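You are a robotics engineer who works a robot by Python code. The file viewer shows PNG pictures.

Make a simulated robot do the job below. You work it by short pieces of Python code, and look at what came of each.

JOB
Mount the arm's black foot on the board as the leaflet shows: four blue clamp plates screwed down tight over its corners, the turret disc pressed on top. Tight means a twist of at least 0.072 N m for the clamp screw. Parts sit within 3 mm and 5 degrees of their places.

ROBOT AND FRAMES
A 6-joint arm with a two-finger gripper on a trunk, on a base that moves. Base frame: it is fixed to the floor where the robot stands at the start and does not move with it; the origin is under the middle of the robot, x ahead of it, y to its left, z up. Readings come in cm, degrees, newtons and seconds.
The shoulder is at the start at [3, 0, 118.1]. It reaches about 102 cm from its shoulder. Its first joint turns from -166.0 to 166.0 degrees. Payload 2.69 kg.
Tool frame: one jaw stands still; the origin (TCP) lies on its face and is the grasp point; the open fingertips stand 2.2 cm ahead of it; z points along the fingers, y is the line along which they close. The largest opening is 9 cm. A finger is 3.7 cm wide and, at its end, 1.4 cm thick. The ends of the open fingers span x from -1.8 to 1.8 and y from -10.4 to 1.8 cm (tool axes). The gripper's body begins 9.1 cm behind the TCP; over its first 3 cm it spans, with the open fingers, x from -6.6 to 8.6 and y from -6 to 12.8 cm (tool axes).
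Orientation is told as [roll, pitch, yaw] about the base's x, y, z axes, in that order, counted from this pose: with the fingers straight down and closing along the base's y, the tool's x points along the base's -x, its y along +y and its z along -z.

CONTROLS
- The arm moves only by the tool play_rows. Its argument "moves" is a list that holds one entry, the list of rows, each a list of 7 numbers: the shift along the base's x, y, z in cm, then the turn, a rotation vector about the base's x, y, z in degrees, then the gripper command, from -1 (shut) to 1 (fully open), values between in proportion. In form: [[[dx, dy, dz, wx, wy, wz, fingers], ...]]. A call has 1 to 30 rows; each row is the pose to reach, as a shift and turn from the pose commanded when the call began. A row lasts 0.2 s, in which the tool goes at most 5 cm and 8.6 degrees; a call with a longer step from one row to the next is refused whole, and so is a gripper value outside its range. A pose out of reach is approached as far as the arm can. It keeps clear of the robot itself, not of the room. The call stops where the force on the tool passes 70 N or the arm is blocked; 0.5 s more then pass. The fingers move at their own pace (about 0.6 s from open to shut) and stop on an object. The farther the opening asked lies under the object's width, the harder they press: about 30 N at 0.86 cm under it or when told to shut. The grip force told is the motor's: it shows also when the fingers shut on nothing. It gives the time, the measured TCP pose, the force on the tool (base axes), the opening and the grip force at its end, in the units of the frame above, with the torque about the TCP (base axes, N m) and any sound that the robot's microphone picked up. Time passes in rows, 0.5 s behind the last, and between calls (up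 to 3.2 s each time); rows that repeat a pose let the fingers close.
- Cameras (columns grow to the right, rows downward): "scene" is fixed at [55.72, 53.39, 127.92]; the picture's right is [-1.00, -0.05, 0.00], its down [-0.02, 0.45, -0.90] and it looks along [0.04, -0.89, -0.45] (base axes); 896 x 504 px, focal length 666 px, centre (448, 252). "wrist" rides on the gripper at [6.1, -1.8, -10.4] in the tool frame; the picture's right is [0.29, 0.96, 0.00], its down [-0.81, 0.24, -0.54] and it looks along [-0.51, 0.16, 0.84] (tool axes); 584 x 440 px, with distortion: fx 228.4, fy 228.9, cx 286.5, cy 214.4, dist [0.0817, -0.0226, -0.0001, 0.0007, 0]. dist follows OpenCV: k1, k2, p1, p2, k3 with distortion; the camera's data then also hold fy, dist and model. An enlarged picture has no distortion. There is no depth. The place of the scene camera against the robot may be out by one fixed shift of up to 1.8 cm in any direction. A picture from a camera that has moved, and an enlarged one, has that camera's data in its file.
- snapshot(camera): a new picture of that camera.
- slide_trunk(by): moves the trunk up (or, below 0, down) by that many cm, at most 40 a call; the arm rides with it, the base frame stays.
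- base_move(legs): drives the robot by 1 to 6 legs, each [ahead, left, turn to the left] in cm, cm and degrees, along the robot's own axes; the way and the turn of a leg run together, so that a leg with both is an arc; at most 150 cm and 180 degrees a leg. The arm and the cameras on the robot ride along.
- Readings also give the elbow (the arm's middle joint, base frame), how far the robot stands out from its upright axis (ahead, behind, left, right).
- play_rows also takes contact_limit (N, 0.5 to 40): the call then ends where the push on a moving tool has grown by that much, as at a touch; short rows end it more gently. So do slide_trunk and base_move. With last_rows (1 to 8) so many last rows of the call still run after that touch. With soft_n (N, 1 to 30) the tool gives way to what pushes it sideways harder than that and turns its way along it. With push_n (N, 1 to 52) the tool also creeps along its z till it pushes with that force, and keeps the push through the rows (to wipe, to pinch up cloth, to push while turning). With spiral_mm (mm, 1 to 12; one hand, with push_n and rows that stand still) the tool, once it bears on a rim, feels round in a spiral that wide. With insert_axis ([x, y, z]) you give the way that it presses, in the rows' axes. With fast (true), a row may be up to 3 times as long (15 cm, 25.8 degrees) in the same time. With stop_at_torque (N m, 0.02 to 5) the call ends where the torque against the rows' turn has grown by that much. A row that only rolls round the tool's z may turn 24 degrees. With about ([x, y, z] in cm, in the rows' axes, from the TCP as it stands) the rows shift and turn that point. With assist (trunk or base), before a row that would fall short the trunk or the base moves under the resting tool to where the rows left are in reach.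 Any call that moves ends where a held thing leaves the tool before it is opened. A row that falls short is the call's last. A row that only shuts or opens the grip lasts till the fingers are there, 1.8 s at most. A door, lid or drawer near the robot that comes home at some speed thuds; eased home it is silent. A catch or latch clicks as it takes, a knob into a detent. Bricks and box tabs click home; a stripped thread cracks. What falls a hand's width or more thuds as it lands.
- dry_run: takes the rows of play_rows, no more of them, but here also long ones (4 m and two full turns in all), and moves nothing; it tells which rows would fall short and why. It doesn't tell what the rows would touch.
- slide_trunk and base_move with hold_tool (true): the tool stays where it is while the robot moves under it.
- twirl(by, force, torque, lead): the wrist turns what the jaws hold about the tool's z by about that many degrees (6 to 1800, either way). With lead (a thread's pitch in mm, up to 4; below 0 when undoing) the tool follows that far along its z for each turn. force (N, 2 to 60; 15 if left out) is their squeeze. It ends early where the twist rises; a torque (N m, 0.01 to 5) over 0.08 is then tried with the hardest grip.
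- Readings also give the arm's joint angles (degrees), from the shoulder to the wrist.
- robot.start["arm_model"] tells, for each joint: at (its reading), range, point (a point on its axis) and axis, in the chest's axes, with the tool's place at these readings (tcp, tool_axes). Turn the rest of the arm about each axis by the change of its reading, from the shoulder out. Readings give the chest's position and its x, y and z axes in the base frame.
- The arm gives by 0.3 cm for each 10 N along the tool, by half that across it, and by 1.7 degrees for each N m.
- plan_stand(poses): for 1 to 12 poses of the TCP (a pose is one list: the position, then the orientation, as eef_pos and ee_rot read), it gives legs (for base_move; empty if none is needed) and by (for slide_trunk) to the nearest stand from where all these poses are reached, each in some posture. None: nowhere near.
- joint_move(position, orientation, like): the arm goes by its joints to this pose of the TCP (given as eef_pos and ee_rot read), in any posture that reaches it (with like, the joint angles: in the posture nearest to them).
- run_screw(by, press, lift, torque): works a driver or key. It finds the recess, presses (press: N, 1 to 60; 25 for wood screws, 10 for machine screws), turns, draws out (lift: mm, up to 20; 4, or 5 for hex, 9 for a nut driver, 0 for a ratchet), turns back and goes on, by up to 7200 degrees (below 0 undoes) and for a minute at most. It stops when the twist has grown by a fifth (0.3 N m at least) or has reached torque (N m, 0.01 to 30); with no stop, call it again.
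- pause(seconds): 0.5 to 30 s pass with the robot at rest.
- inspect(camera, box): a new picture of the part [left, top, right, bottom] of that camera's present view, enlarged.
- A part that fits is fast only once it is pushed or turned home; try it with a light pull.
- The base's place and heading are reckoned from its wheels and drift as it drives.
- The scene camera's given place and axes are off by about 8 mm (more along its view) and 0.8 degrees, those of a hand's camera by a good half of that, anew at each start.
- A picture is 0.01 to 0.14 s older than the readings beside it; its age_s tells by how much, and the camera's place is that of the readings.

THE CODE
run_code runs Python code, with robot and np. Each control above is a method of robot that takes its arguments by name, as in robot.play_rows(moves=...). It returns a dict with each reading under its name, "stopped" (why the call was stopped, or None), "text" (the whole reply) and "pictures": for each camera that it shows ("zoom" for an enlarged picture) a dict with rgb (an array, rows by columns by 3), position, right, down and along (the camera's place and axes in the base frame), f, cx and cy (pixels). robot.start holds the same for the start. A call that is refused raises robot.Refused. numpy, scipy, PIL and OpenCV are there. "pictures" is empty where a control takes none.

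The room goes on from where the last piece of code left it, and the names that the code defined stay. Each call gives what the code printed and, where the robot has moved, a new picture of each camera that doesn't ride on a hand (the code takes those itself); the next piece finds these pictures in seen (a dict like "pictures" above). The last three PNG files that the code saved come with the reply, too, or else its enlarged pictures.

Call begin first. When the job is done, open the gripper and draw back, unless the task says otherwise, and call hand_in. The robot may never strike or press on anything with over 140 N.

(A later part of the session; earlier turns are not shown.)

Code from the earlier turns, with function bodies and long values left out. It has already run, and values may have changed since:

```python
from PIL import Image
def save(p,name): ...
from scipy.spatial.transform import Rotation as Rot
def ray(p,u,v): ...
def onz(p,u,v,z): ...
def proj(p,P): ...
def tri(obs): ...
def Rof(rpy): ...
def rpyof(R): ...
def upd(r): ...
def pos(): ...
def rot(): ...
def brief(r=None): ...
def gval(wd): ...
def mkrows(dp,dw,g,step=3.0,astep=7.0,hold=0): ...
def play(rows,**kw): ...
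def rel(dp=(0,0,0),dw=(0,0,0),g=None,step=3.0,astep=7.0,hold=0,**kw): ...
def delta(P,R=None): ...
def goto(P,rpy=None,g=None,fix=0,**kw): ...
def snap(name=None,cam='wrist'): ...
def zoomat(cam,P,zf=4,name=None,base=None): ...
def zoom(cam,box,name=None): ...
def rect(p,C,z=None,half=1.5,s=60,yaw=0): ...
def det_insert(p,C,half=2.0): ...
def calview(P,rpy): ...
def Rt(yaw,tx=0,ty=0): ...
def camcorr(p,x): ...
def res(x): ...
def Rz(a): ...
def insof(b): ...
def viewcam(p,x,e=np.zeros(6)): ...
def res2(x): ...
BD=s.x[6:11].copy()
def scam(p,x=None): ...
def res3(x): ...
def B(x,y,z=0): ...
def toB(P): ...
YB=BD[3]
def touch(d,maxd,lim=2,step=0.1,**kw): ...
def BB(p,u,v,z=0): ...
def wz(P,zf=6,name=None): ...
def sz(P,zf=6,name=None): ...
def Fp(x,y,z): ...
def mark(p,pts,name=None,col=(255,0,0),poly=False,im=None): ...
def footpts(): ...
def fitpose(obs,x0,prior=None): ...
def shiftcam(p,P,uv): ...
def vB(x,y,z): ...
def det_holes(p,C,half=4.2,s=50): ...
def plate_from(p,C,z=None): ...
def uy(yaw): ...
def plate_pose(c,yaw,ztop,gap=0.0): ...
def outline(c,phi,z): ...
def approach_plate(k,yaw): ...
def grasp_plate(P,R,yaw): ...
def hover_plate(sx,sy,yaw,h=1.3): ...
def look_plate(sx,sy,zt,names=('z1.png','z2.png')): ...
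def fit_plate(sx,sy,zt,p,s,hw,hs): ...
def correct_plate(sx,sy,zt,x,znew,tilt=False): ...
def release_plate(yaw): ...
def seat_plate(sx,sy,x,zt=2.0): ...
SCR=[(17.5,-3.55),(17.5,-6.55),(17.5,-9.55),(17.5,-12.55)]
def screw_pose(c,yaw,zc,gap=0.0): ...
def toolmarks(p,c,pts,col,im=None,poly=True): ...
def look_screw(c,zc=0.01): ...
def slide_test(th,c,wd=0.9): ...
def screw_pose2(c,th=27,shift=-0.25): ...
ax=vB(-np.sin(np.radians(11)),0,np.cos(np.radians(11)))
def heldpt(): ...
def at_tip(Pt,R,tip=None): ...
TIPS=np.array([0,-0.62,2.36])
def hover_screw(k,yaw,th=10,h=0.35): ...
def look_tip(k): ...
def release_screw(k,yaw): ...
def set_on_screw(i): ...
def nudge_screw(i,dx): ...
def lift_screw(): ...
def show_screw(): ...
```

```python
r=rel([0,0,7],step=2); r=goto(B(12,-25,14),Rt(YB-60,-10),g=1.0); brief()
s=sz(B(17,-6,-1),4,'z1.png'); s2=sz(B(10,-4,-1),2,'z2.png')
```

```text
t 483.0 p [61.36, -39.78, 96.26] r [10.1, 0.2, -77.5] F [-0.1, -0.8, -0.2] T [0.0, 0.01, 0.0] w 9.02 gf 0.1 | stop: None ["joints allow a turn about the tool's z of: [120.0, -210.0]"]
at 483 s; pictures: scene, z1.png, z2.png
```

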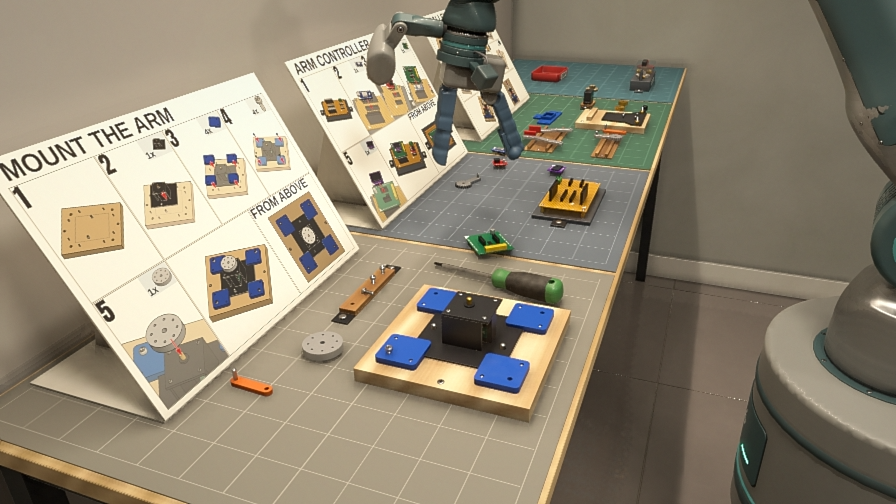

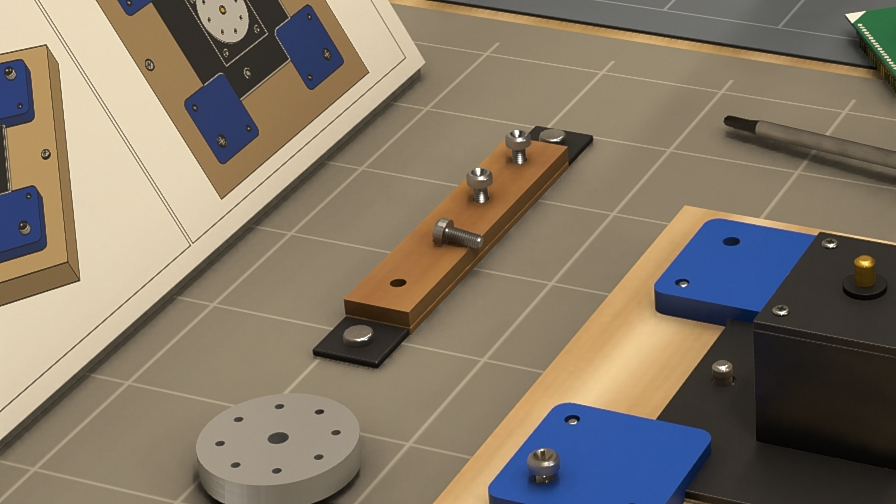

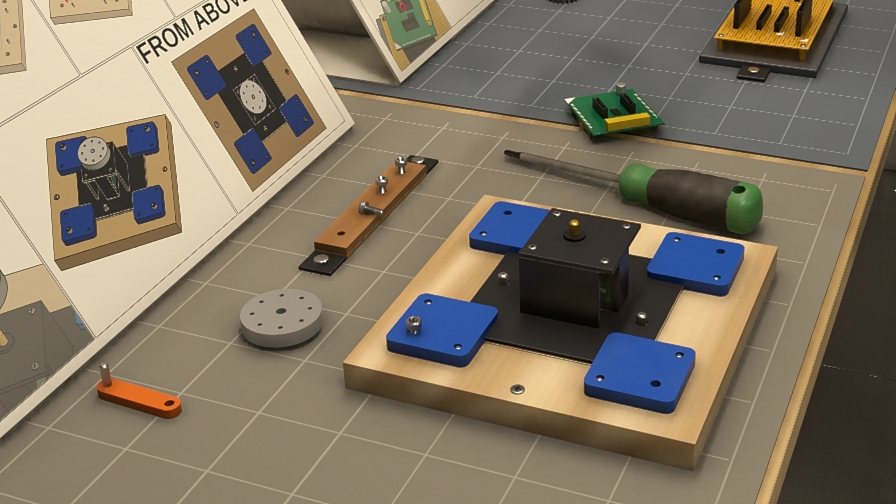

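```python
Ly=sz(B(17,-6.5,-0.6),14,'z3.png')
P,R=set_on_screw(3)
```

```text
t 487.6 p [70.09, -29.52, 84.78] r [27.0, 0.1, -107.8] F [-1.1, 0.3, -0.1] T [0.01, 0.01, -0.02] w 1.34 gf 0.1 | stop: None ["joints allow a turn about the tool's z of: [70.0, -270.0]"]
t 489.4 p [70.06, -29.47, 83.42] r [27.0, 0.1, -107.8] F [-0.1, 0.1, -0.4] T [-0.01, -0.03, 0.01] w 1.34 gf 0.0 | stop: None ["joints allow a turn about the tool's z of: [70.0, -270.0]"]
[ 0.255 -0.151  0.352]
t 491.1 p [69.84, -29.4, 83.26] r [27.0, 0.1, -107.8] F [0.3, -1.0, 0.2] T [0.01, 0.01, 0.01] w 1.34 gf 0.1 | stop: None ['mean force: [-0.27, 0.02, -0.3]', "joints allow a turn about the tool's z of: [70.0, -270.0]"]
t 495.3 p [69.96, -29.26, 83.08] r [27.0, 0.1, -107.7] F [0.9, 0.4, 0.8] T [-0.02, -0.05, 0.01] w 0.86 gf 0.1 | stop: stopped in row 12: the force on the tool changed by as much as was asked; the commanded pose now lies on the row's line, as far along as the tool got ["joints allow a turn about the tool's z of: [70.0, -270.0]", "stopped in row 12: the force on the tool changed by as much as was asked; the commanded pose now lies on the row's line, as far along as the tool got"]
t 496.6 p [69.96, -29.26, 83.08] r [27.0, 0.1, -107.7] F [0.4, 1.0, 0.6] T [-0.03, 0.0, 0.0] w 0.86 gf 0.1 | stop: None ['mean force: [0.48, 1.03, 1.36]', "joints allow a turn about the tool's z of: [70.0, -270.0]"]
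[-0.01   0.072  0.017]
at 497 s; pictures: scene, z3.png, z1.png, z2.png
```

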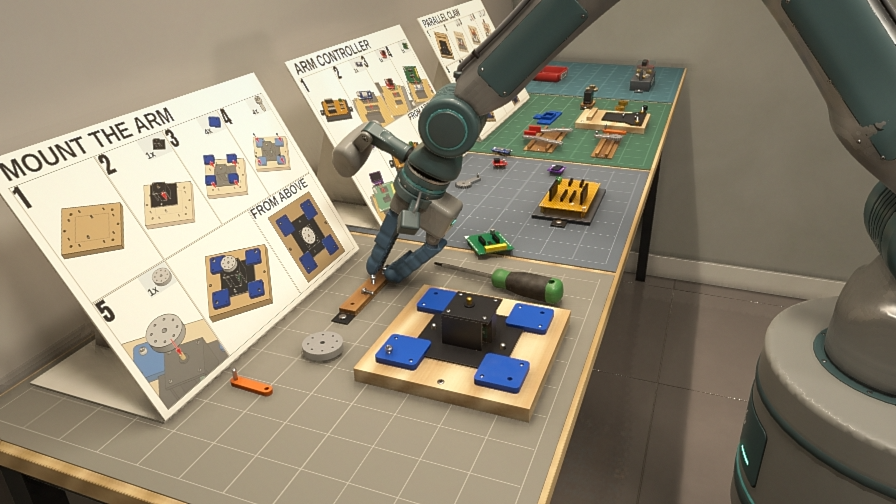

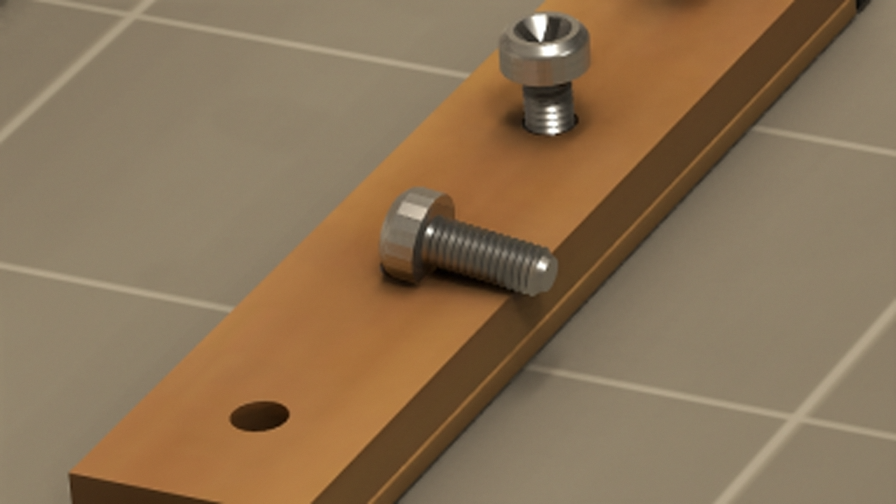

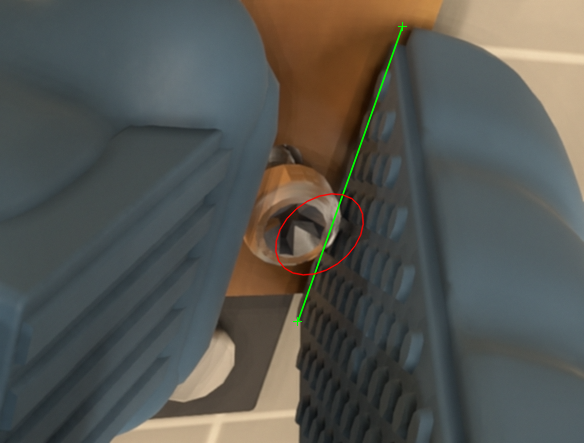

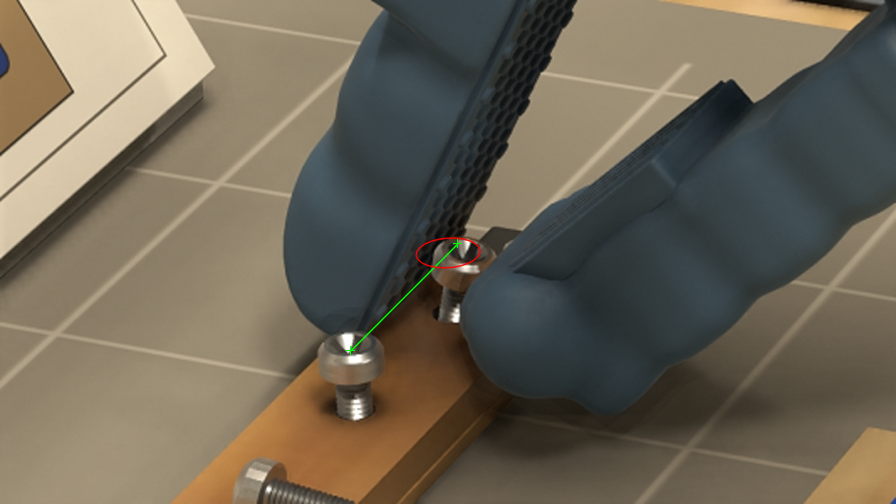

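```python
p,s=nudge_screw(3,-0.08); save(s,'z3.png')
def FB(r): return Rz(YB).T@np.array(r['mean force'])
r=rel(g=gval(0.5),hold=5); r=rel(hold=5); print(r['grip_width'],r['grip_force'],FB(r))
for i in range(2):
    r=rel(ax*0.12,step=0.12,hold=6); print(r['grip_width'],r['grip_force'],FB(r))
p,s=look_screw(SCR[3],0.2)
```

```text
t 500.4 p [69.82, -29.33, 82.98] r [27.0, 0.1, -107.8] F [-0.2, -0.2, 0.5] T [0.01, 0.05, -0.01] w 0.86 gf 0.1 | stop: None ['mean force: [-0.9, -0.05, 1.07]', "joints allow a turn about the tool's z of: [70.0, -270.0]"]
0.71 7.5 [0.112 0.435 1.54 ]
0.71 8.1 [-0.058 -0.082 -0.11 ]
0.71 7.8 [-0.065  0.168 -0.12 ]
at 506 s; pictures: scene, z3.png, z1.png, z2.png
```

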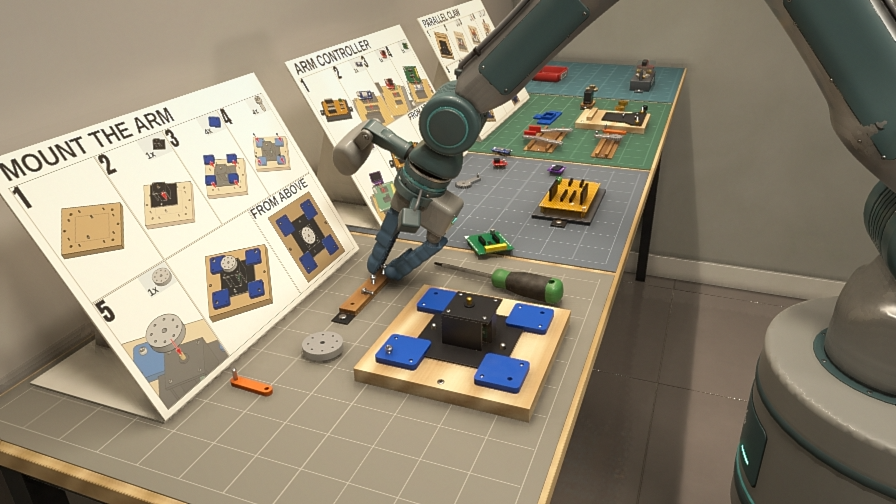

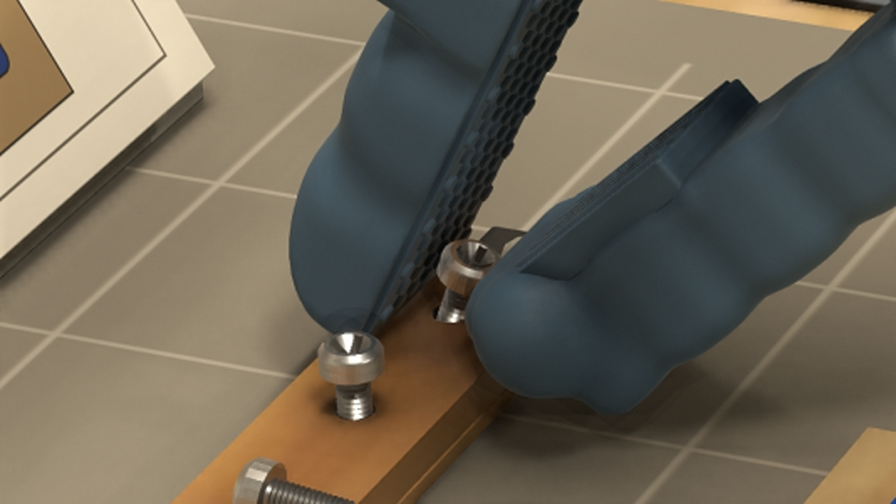

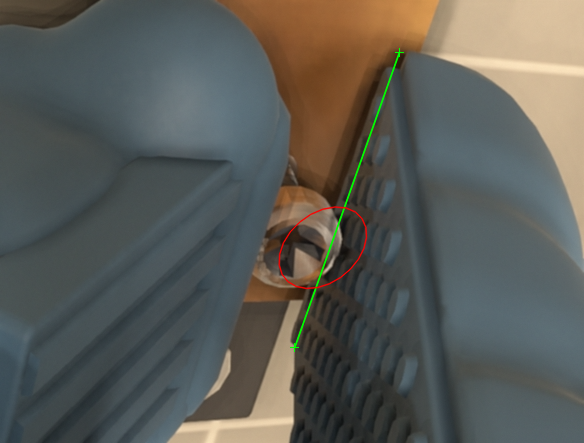

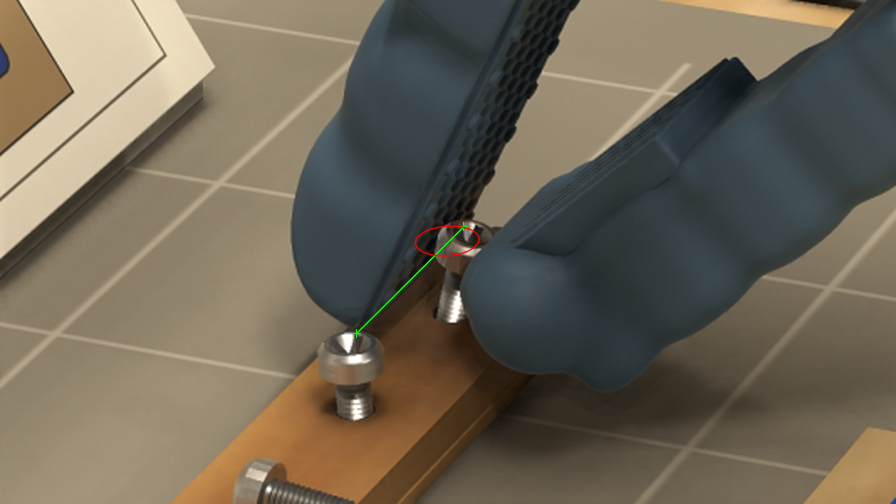

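```python
def finish_lift(w0,n=4):
    for i in range(n):
        r=rel(ax*0.1,step=0.1,hold=5); F=FB(r); print(r['grip_width'],r['grip_force'],F)
        if abs(r['grip_width']-w0)>0.04 or np.hypot(F[0],F[1])>0.9 or r['stopped']: return False
    r=rel(ax*0.3,step=0.1); r=rel([0,0,1.5],step=0.3,hold=2); brief()
    return r['grip_width']>0.58
if finish_lift(0.71): V=show_screw()
```

```text
0.71 7.5 [0.113 0.268 0.15 ]
0.71 7.9 [-0.305  0.196  0.07 ]
0.71 8.1 [ 0.05  -0.089 -0.12 ]
0.71 7.6 [ 0.325 -0.063 -0.09 ]
t 513.7 p [69.66, -29.27, 85.57] r [26.9, 0.1, -107.8] F [0.7, 0.1, -0.1] T [-0.01, 0.02, 0.0] w 0.71 gf 7.4 | stop: None ['mean force: [-0.28, -0.06, 0.51]', "joints allow a turn about the tool's z of: [70.0, -270.0]"]
t 518.0 p [69.07, -7.11, 92.42] r [12.6, 24.8, -79.4] F [-0.6, 0.3, 0.5] T [-0.03, 0.0, -0.01] w 0.71 gf 7.9 | stop: None ['mean force: [-0.13, 0.43, 0.04]', "joints allow a turn about the tool's z of: [110.0, -230.0]"]
[[440.159 118.161]
 [445.263 305.897]]
t 520.9 p [68.85, -7.68, 92.35] r [48.1, 13.6, -8.6] F [0.4, -0.2, 0.2] T [0.05, -0.02, -0.01] w 0.71 gf 7.8 | stop: None ['mean force: [-0.22, 0.21, -0.28]', "joints allow a turn about the tool's z of: [180.0, -150.0]"]
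[[448.073 123.488]
 [454.825 308.153]]
at 521 s; pictures: scene, z1.png, z2.png, z3.png
```

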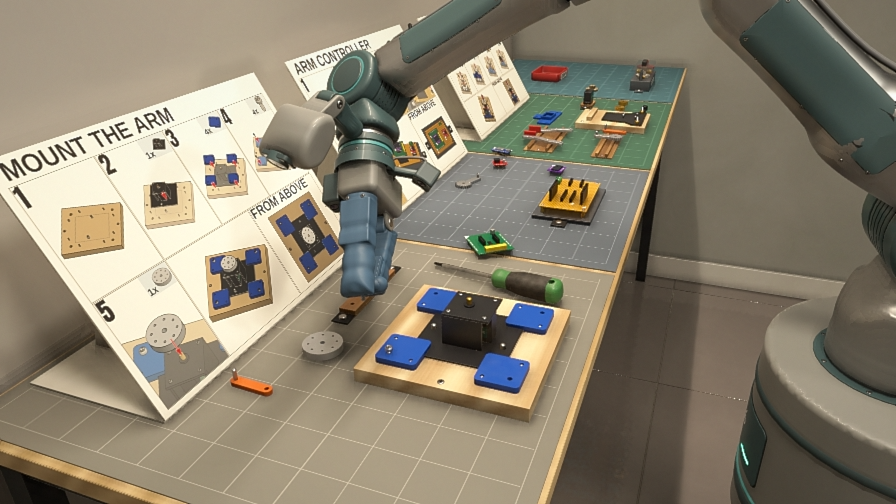

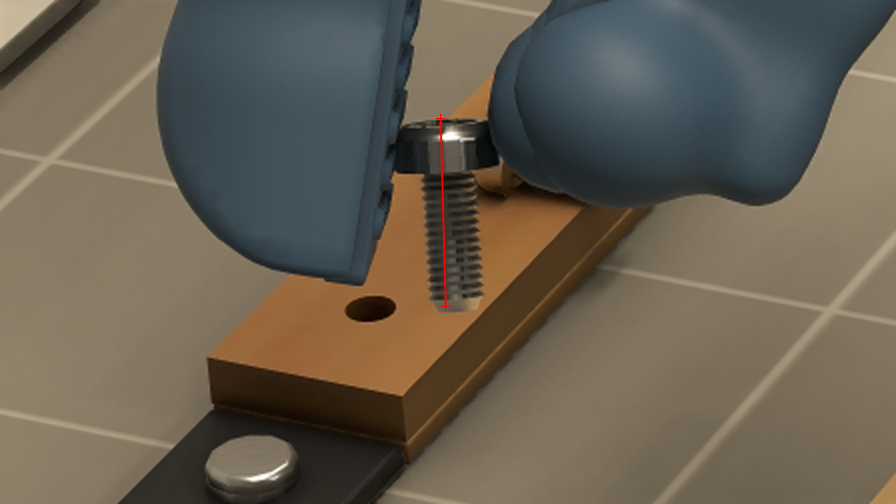

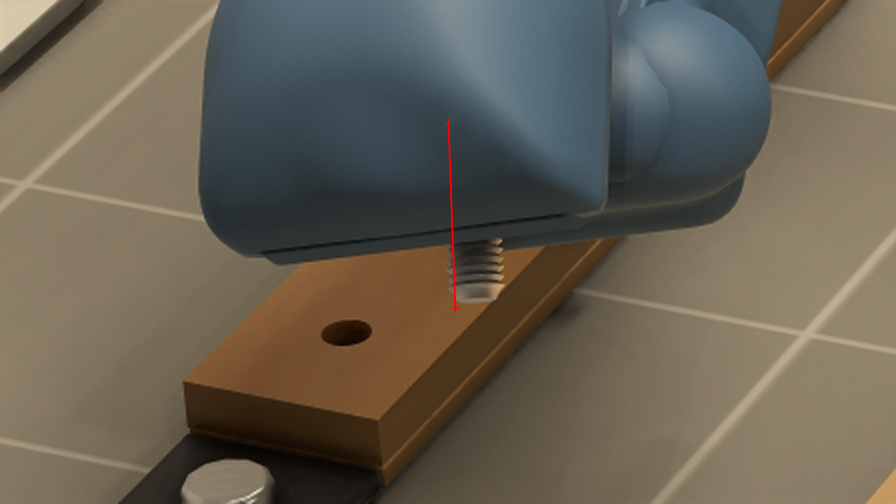

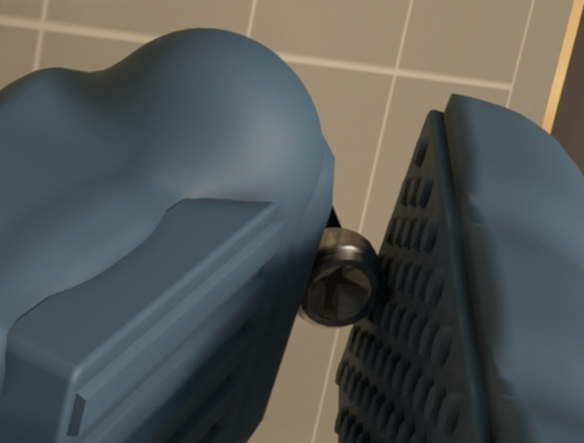

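```python
TIPS=np.array([0.17,-0.70,2.33])
s=sz(B(7,-7,1.2),14); hs,_=det_holes(s,B(5.8,-5.8,0.8)); print([(BB(s,*uv,0.8),d) for uv,d in hs])
k=(1,-1)
R=hover_screw(k,-67,th=12,h=0.3); p,s=look_tip(k)
ph=wz(heldpt(),6,'z3.png')
```

```text
[(array([ 7.014, -6.948,  0.8  ]), 0.6133319091796875), (array([ 7.515, -4.052,  0.8  ]), 0.498652400970459)]
t 524.1 p [62.13, -21.13, 92.05] r [12.0, -0.1, -84.6] F [-0.5, 0.0, 0.2] T [-0.02, 0.02, 0.01] w 0.71 gf 7.9 | stop: None ["joints allow a turn about the tool's z of: [100.0, -240.0]"]
t 526.7 p [62.37, -21.05, 85.86] r [11.8, -0.1, -85.2] F [-0.3, 0.1, 0.1] T [-0.02, 0.01, 0.02] w 0.71 gf 7.2 | stop: None ['mean force: [0.05, -0.08, 0.13]', "joints allow a turn about the tool's z of: [100.0, -240.0]"]
[-8.2, 24.1, 0.0, 108.4, 4.9, 36.0, 71.8]
tip by arm [0.115 0.127 0.468]
hole px [447.358 295.053] tip px [429.372 255.456]
at 527 s; pictures: scene, z2.png, z1.png, z3.png
```

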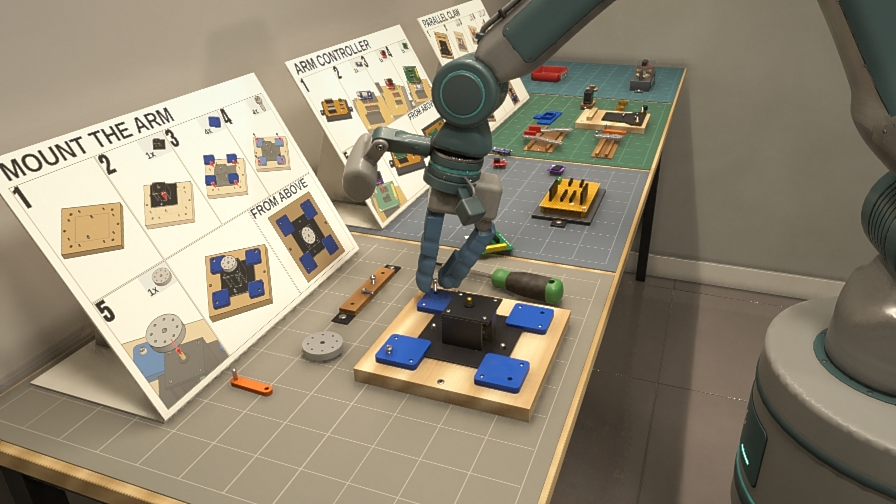

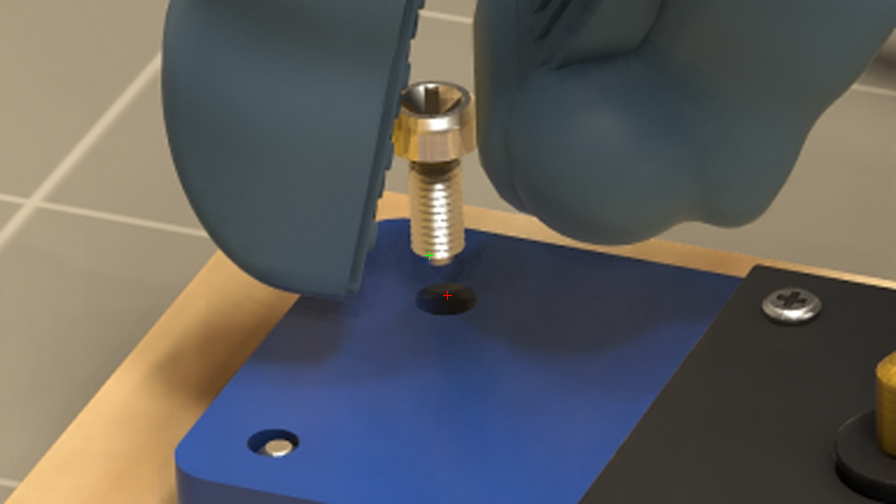

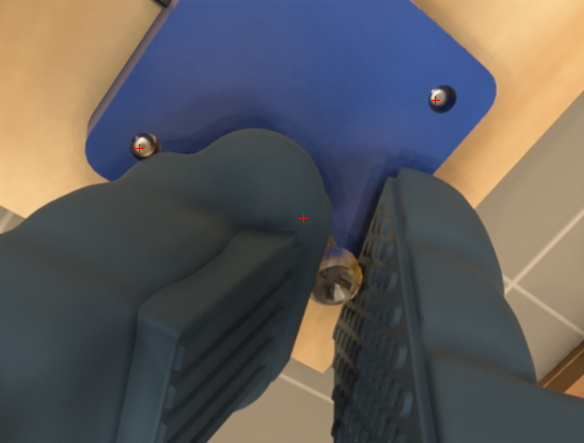

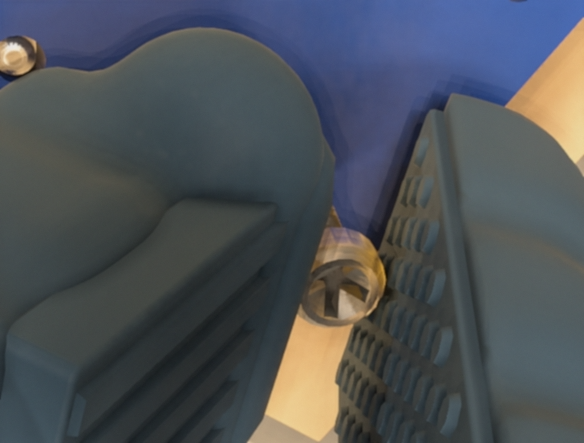

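```python
def tip_error(p,s,ph,ref,refuv,headw,heads,tips,holeuv,L=1.63):
    _,e=shiftcam(p,B(*ref,0.8),refuv); ph2=dict(ph); ph2['position']=ph['position']+e
    X,er=tri([(ph2,*headw),(s,*heads)]); H=toB(X); h=H[2]-L
    T=BB(s,*tips,h); Ho=BB(s,*holeuv,0.8)
    print('head',H,er,'tip',T,'hole',Ho,'tip-hole',T-Ho); return T-Ho
d=tip_error(p,s,ph,(7.515,-4.052),(442,99),(338,291),(435,99),(439,256),(446,299))
```

```text
head [ 7.085 -6.981  2.883] [0.008, 0.008] tip [ 7.064 -6.937  1.253] hole [ 7.011 -6.948  0.8  ] tip-hole [0.053 0.011 0.453]
at 527 s; pictures: none, as the robot has not moved
```

```python
r=rel(vB(-0.07,-0.02,-0.15),hold=2)
p,s=look_tip(k); save(s,'z3.png'); z0=p['TP'][2]
r=touch([0,0,-1],1.0,1.8,step=0.04); brief()
p,s=look_tip(k); print('went',z0-p['TP'][2])
```

```text
tip by arm [-0.141  0.171  0.348]
hole px [447.358 295.053] tip px [453.624 273.644]
t 531.9 p [62.21, -20.97, 85.01] r [11.8, -0.1, -85.2] F [-0.1, 0.7, 0.5] T [0.01, -0.02, -0.01] w 0.71 gf 7.9 | stop: stopped in row 20: the force on the tool changed by as much as was asked; the commanded pose now lies on the row's line, as far along as the tool got ["joints allow a turn about the tool's z of: [100.0, -240.0]", "stopped in row 20: the force on the tool changed by as much as was asked; the commanded pose now lies on the row's line, as far along as the tool got"]
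tip by arm [ 0.03   0.179 -0.387]
hole px [447.358 295.053] tip px [438.15  339.905]
went 0.7350000000000136
at 532 s; pictures: scene, z3.png, z2.png, z1.png
```

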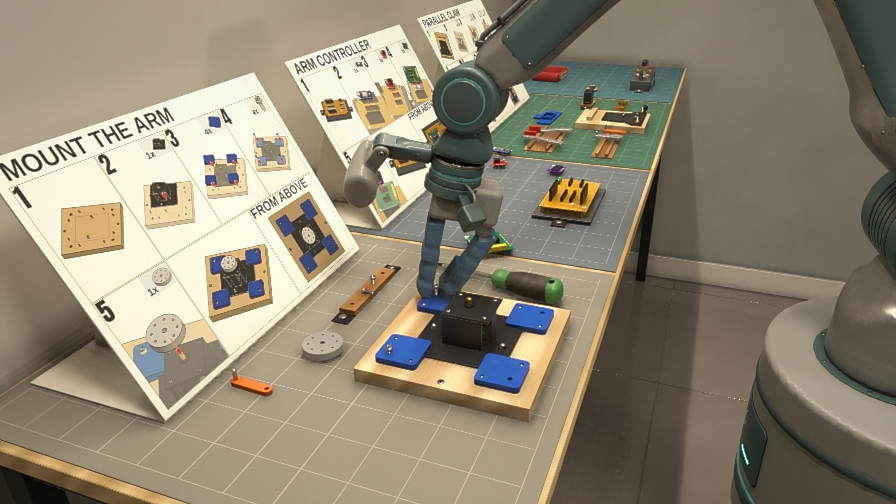

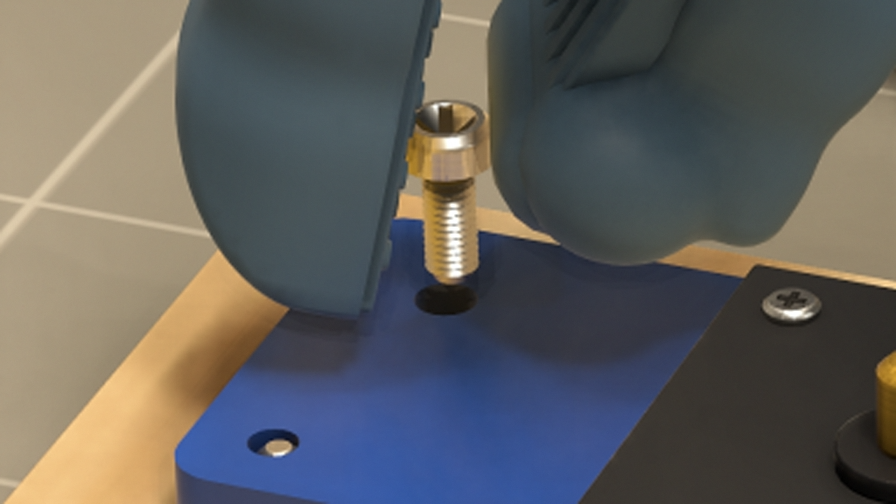

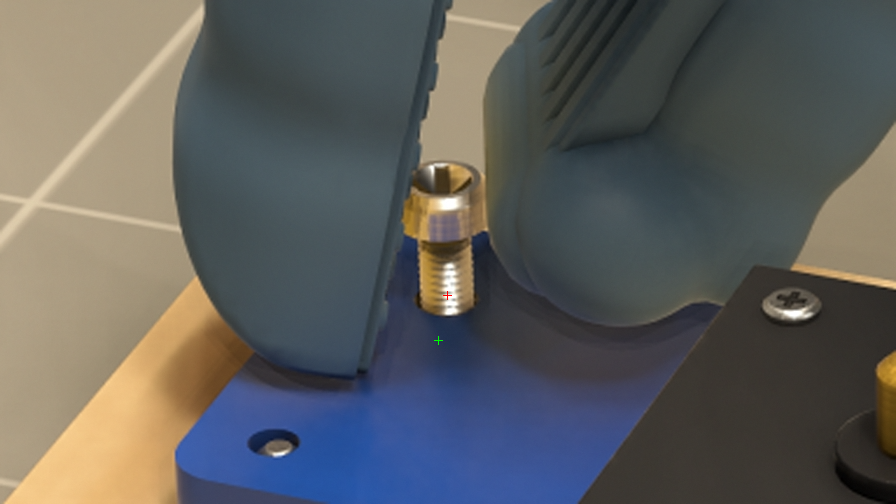

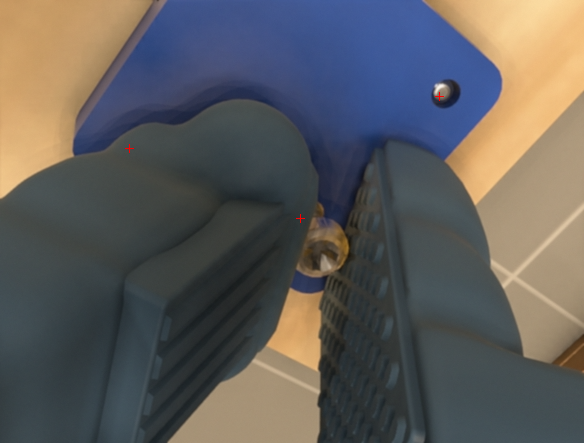

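```python
s=release_screw(k,-67); save(s,'z3.png')
_sp2=screw_pose2
def screw_pose2(c,th=27,shift=-0.3):
    P,R=_sp2(c,th,shift); return P+vB(0,-0.3,0),R
P,R=set_on_screw(2)
```

```text
t 533.6 p [62.21, -20.97, 85.01] r [11.8, -0.1, -85.2] F [0.6, 0.7, 1.6] T [0.03, 0.0, 0.01] w 1.31 gf 0.0 | stop: None ['mean force: [0.23, -0.08, 0.92]', "joints allow a turn about the tool's z of: [100.0, -240.0]"]
t 536.1 p [62.6, -20.95, 87.52] r [11.8, -0.1, -85.2] F [-0.2, -0.1, 0.7] T [-0.03, 0.0, 0.02] w 1.31 gf 0.0 | stop: None ["joints allow a turn about the tool's z of: [100.0, -240.0]"]
t 540.1 p [70.98, -26.75, 84.72] r [27.2, 0.2, -107.5] F [-0.4, 0.2, 0.2] T [0.02, -0.01, 0.0] w 1.31 gf 0.1 | stop: None ["joints allow a turn about the tool's z of: [70.0, -270.0]"]
t 541.9 p [70.92, -26.92, 83.54] r [27.2, 0.2, -107.4] F [0.6, -0.4, -0.4] T [-0.02, 0.01, 0.0] w 1.31 gf 0.0 | stop: None ["joints allow a turn about the tool's z of: [70.0, -280.0]"]
[ 0.294 -0.1    0.403]
t 543.8 p [70.59, -26.74, 83.6] r [27.2, 0.2, -107.5] F [1.3, 0.5, -0.4] T [-0.01, 0.0, -0.02] w 1.31 gf 0.0 | stop: None ['mean force: [0.13, 0.08, 0.14]', "joints allow a turn about the tool's z of: [60.0, -280.0]"]
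t 548.7 p [70.71, -26.76, 82.98] r [27.2, -0.1, -107.8] F [0.3, 0.8, 1.5] T [0.01, 0.01, 0.01] w 0.86 gf 0.1 | stop: stopped in row 15: the force on the tool changed by as much as was asked; the commanded pose now lies on the row's line, as far along as the tool got ["joints allow a turn about the tool's z of: [60.0, -280.0]", "stopped in row 15: the force on the tool changed by as much as was asked; the commanded pose now lies on the row's line, as far along as the tool got"]
t 550.0 p [70.71, -26.76, 82.98] r [27.2, -0.1, -107.8] F [0.5, 0.1, 1.2] T [0.01, -0.02, 0.02] w 0.86 gf 0.1 | stop: None ['mean force: [0.25, 0.2, 1.06]', "joints allow a turn about the tool's z of: [60.0, -280.0]"]
[0.014 0.009 0.034]
at 550 s; pictures: scene, z3.png, z1.png, z2.png
```

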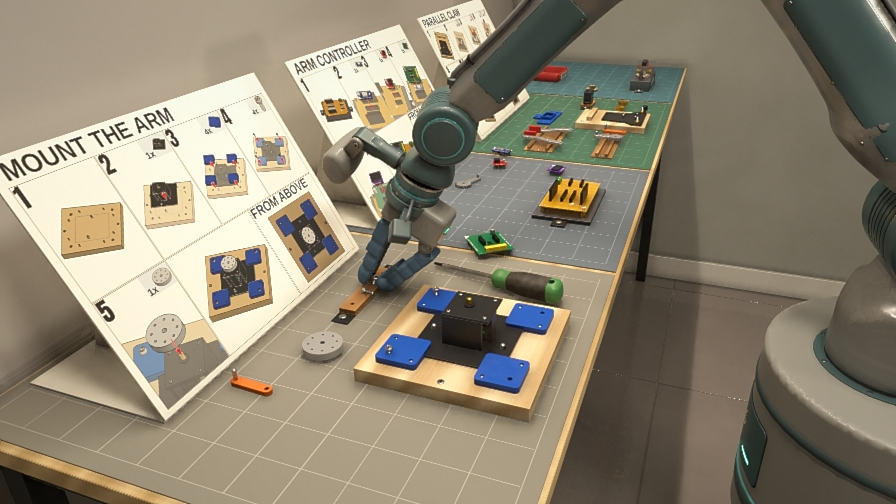

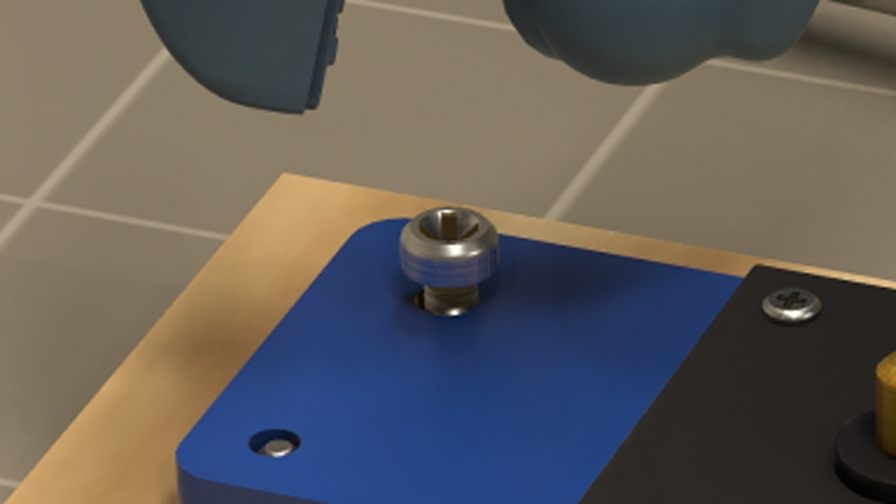

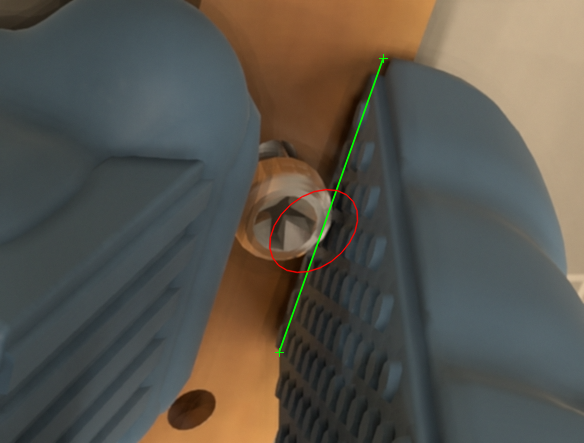

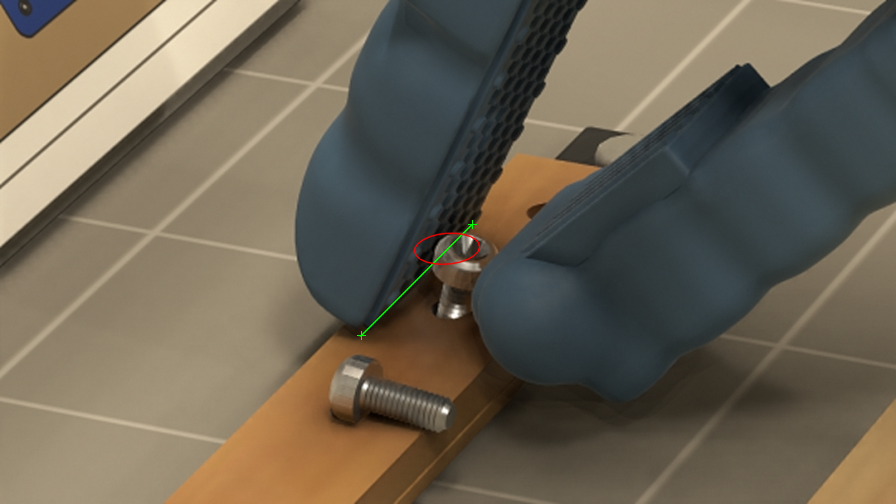

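```python
r=rel(g=gval(0.5),hold=5); r=rel(hold=5); w0=r['grip_width']; print(r['grip_width'],r['grip_force'],FB(r))
r=rel(ax*0.12,step=0.12,hold=6); F=FB(r); print(r['grip_width'],r['grip_force'],F)
ok=False
if np.hypot(F[0],F[1])<0.9 and abs(r['grip_width']-w0)<0.04:
    ok=finish_lift(w0,5)
if ok: V=show_screw()
else: p,s=look_screw(SCR[2],0.2)
```

```text
0.71 8.8 [0.774 0.533 1.17 ]
0.71 8.5 [ 1.325 -0.33   0.09 ]
at 554 s; pictures: scene, z1.png, z2.png
```

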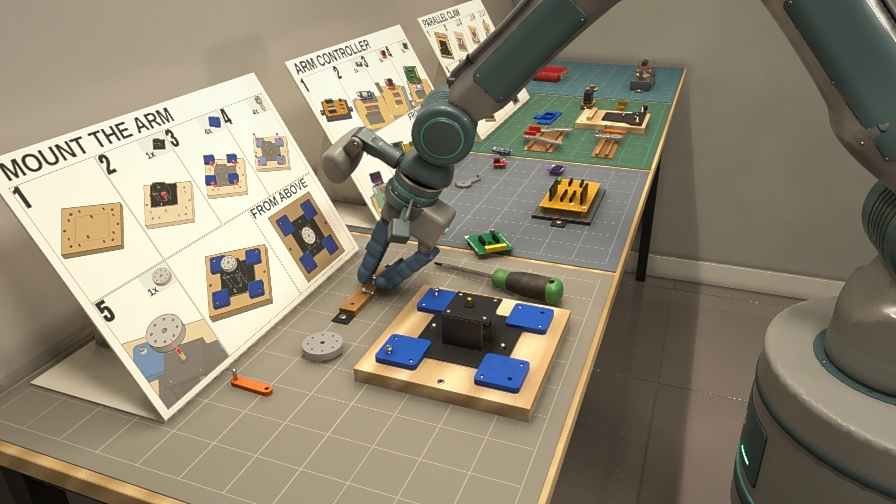

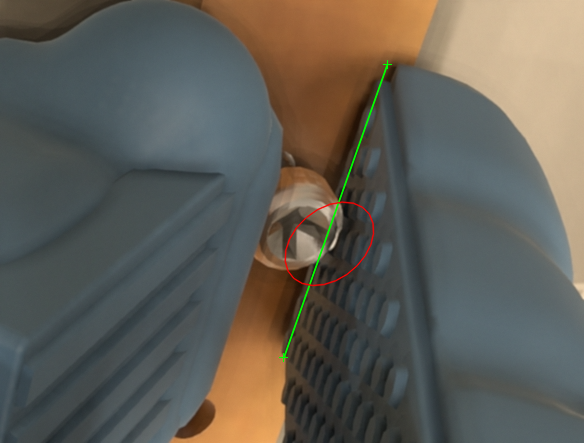

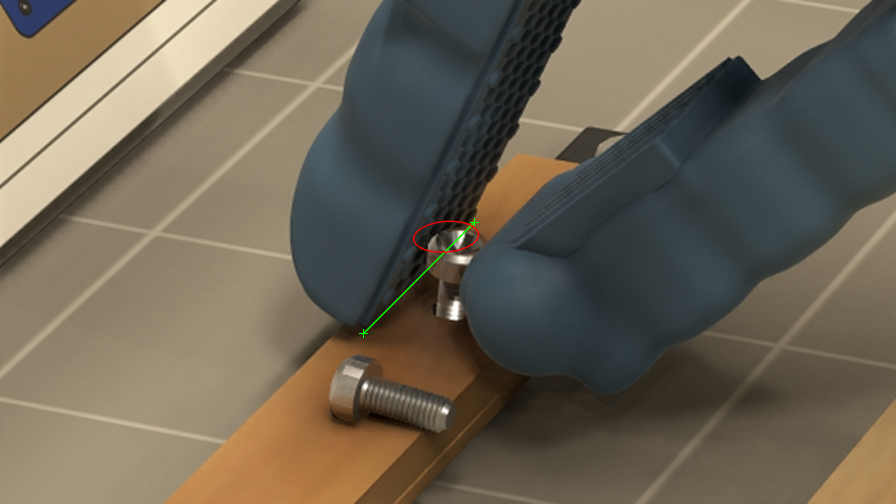

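```python
r=rel(-ax*0.1,step=0.1,hold=2)
r=rel(g=gval(0.9),hold=4); brief()
p,s=nudge_screw(2,-0.13)
```

```text
t 556.1 p [70.71, -26.81, 83.11] r [27.5, 0.2, -107.8] F [1.0, 1.2, 1.2] T [0.0, 0.0, 0.03] w 0.9 gf 0.1 | stop: None ['mean force: [0.54, 0.01, 0.68]', "joints allow a turn about the tool's z of: [60.0, -280.0]"]
t 560.5 p [70.53, -26.67, 83.08] r [27.5, 0.1, -107.8] F [0.3, -0.1, 1.1] T [-0.06, 0.02, -0.01] w 0.9 gf 0.1 | stop: None ['mean force: [0.15, 0.13, 1.16]', "joints allow a turn about the tool's z of: [60.0, -280.0]"]
at 561 s; pictures: scene, z1.png, z2.png
```

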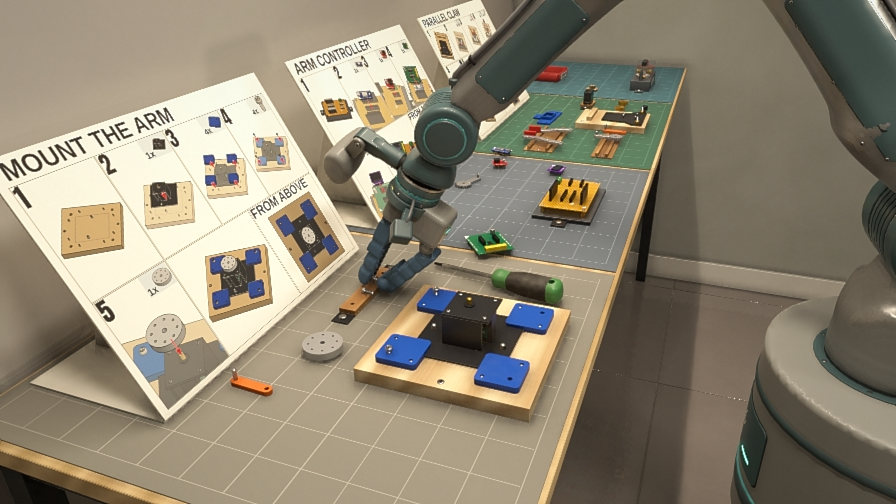

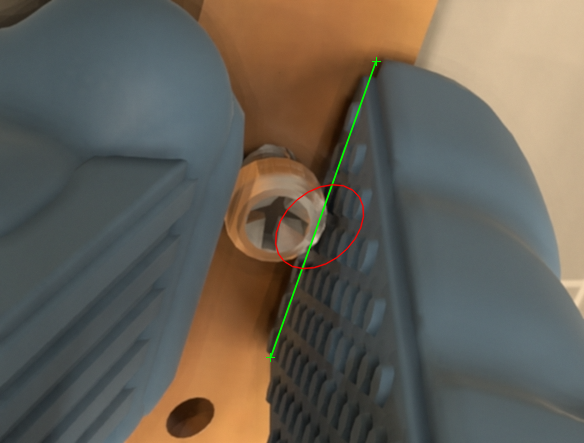

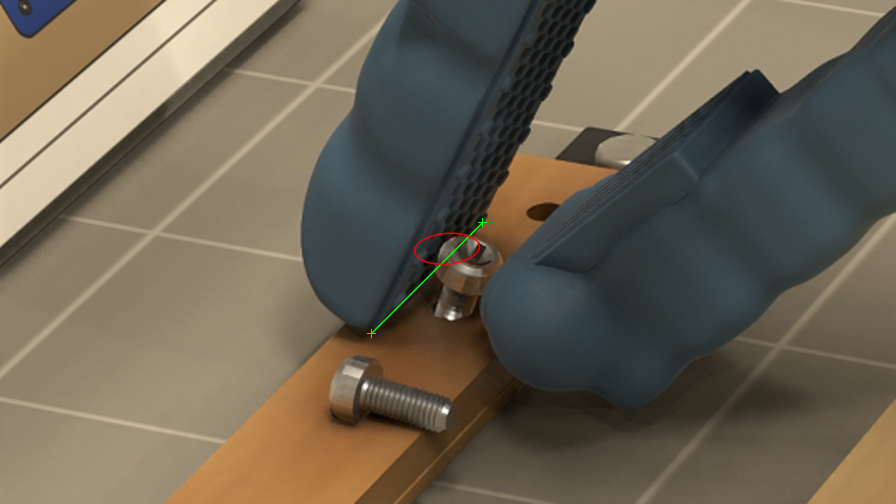

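```python
r=rel(g=gval(0.5),hold=5); r=rel(hold=5); w0=r['grip_width']; print(r['grip_width'],r['grip_force'],FB(r))
p,s=look_screw(SCR[2]); save(s,'z3.png')
r=rel(ax*0.12,step=0.12,hold=6); F=FB(r); print(r['grip_width'],r['grip_force'],F)
ok=False
if np.hypot(F[0],F[1])<0.8 and abs(r['grip_width']-w0)<0.04:
    ok=finish_lift(w0,5)
if ok: V=show_screw()
else: p,s=look_screw(SCR[2],0.2)
```

```text
0.68 9.5 [0.44  0.331 1.1  ]
0.68 8.4 [0.493 0.001 0.22 ]
0.68 8.6 [ 0.553 -0.935 -0.04 ]
at 566 s; pictures: scene, z3.png, z1.png, z2.png
```

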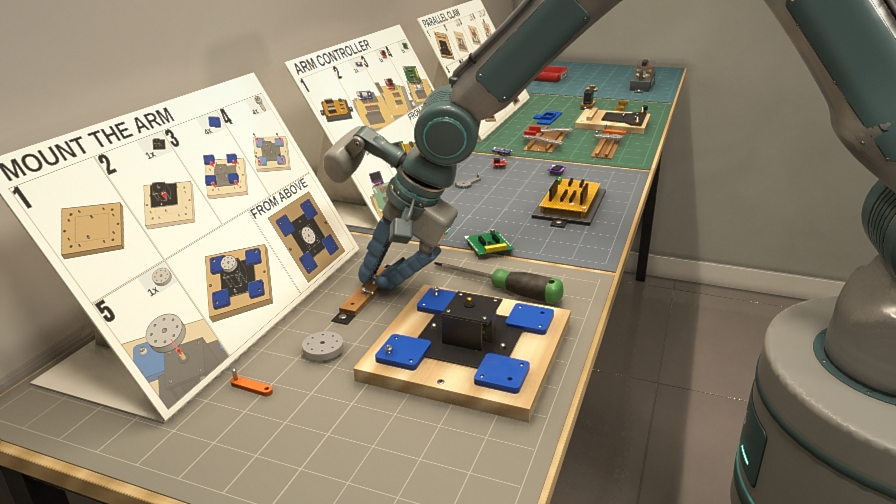

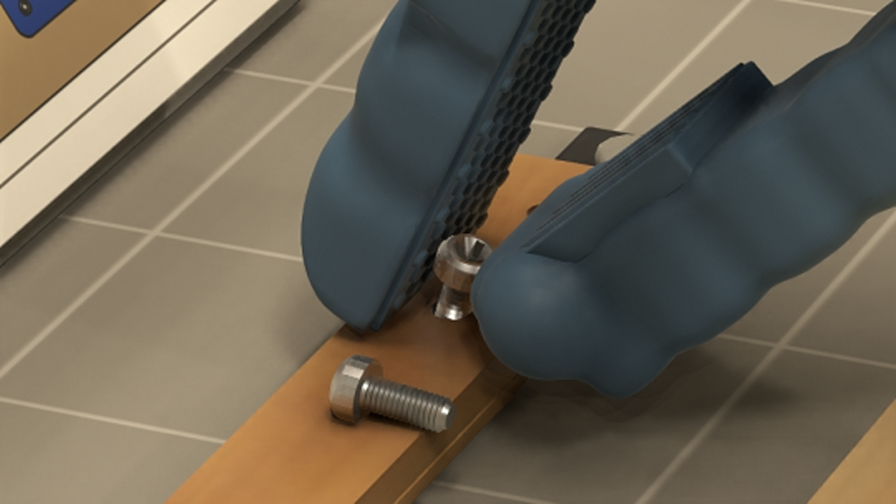

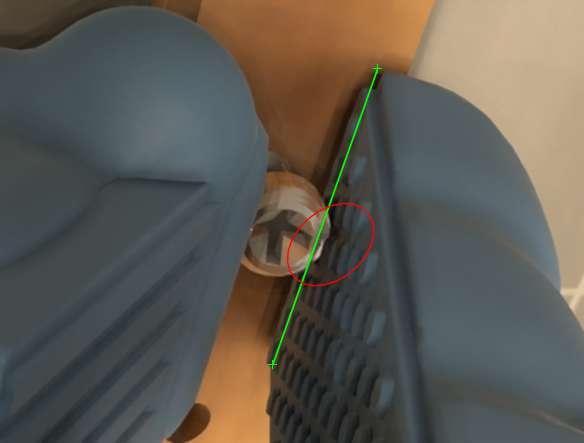

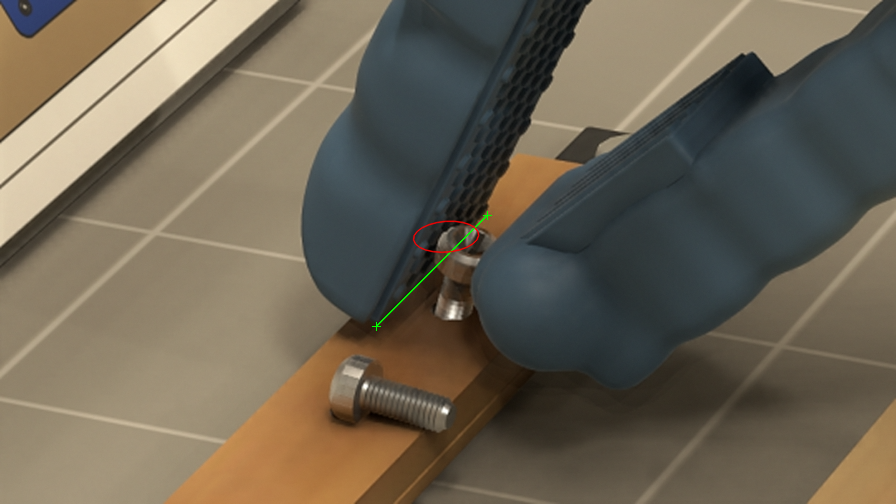

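```python
for i in range(3):
    r=rel(hold=8); F=FB(r); print(r['grip_width'],r['grip_force'],F)
    if np.hypot(F[0],F[1])<0.4: break
    r=rel(vB(F[0]*0.045,F[1]*0.045,0.02),hold=2)
r=rel(hold=8); print(r['grip_width'],FB(r))
p,s=look_screw(SCR[2],0.2)
```

```text
0.68 8.5 [ 0.6   -0.983  0.08 ]
0.68 8.8 [ 0.675 -1.054  0.16 ]
0.68 8.7 [-0.015  0.079  0.   ]
0.68 [ 0.029  0.041 -0.18 ]
at 575 s; pictures: scene, z1.png, z2.png
```

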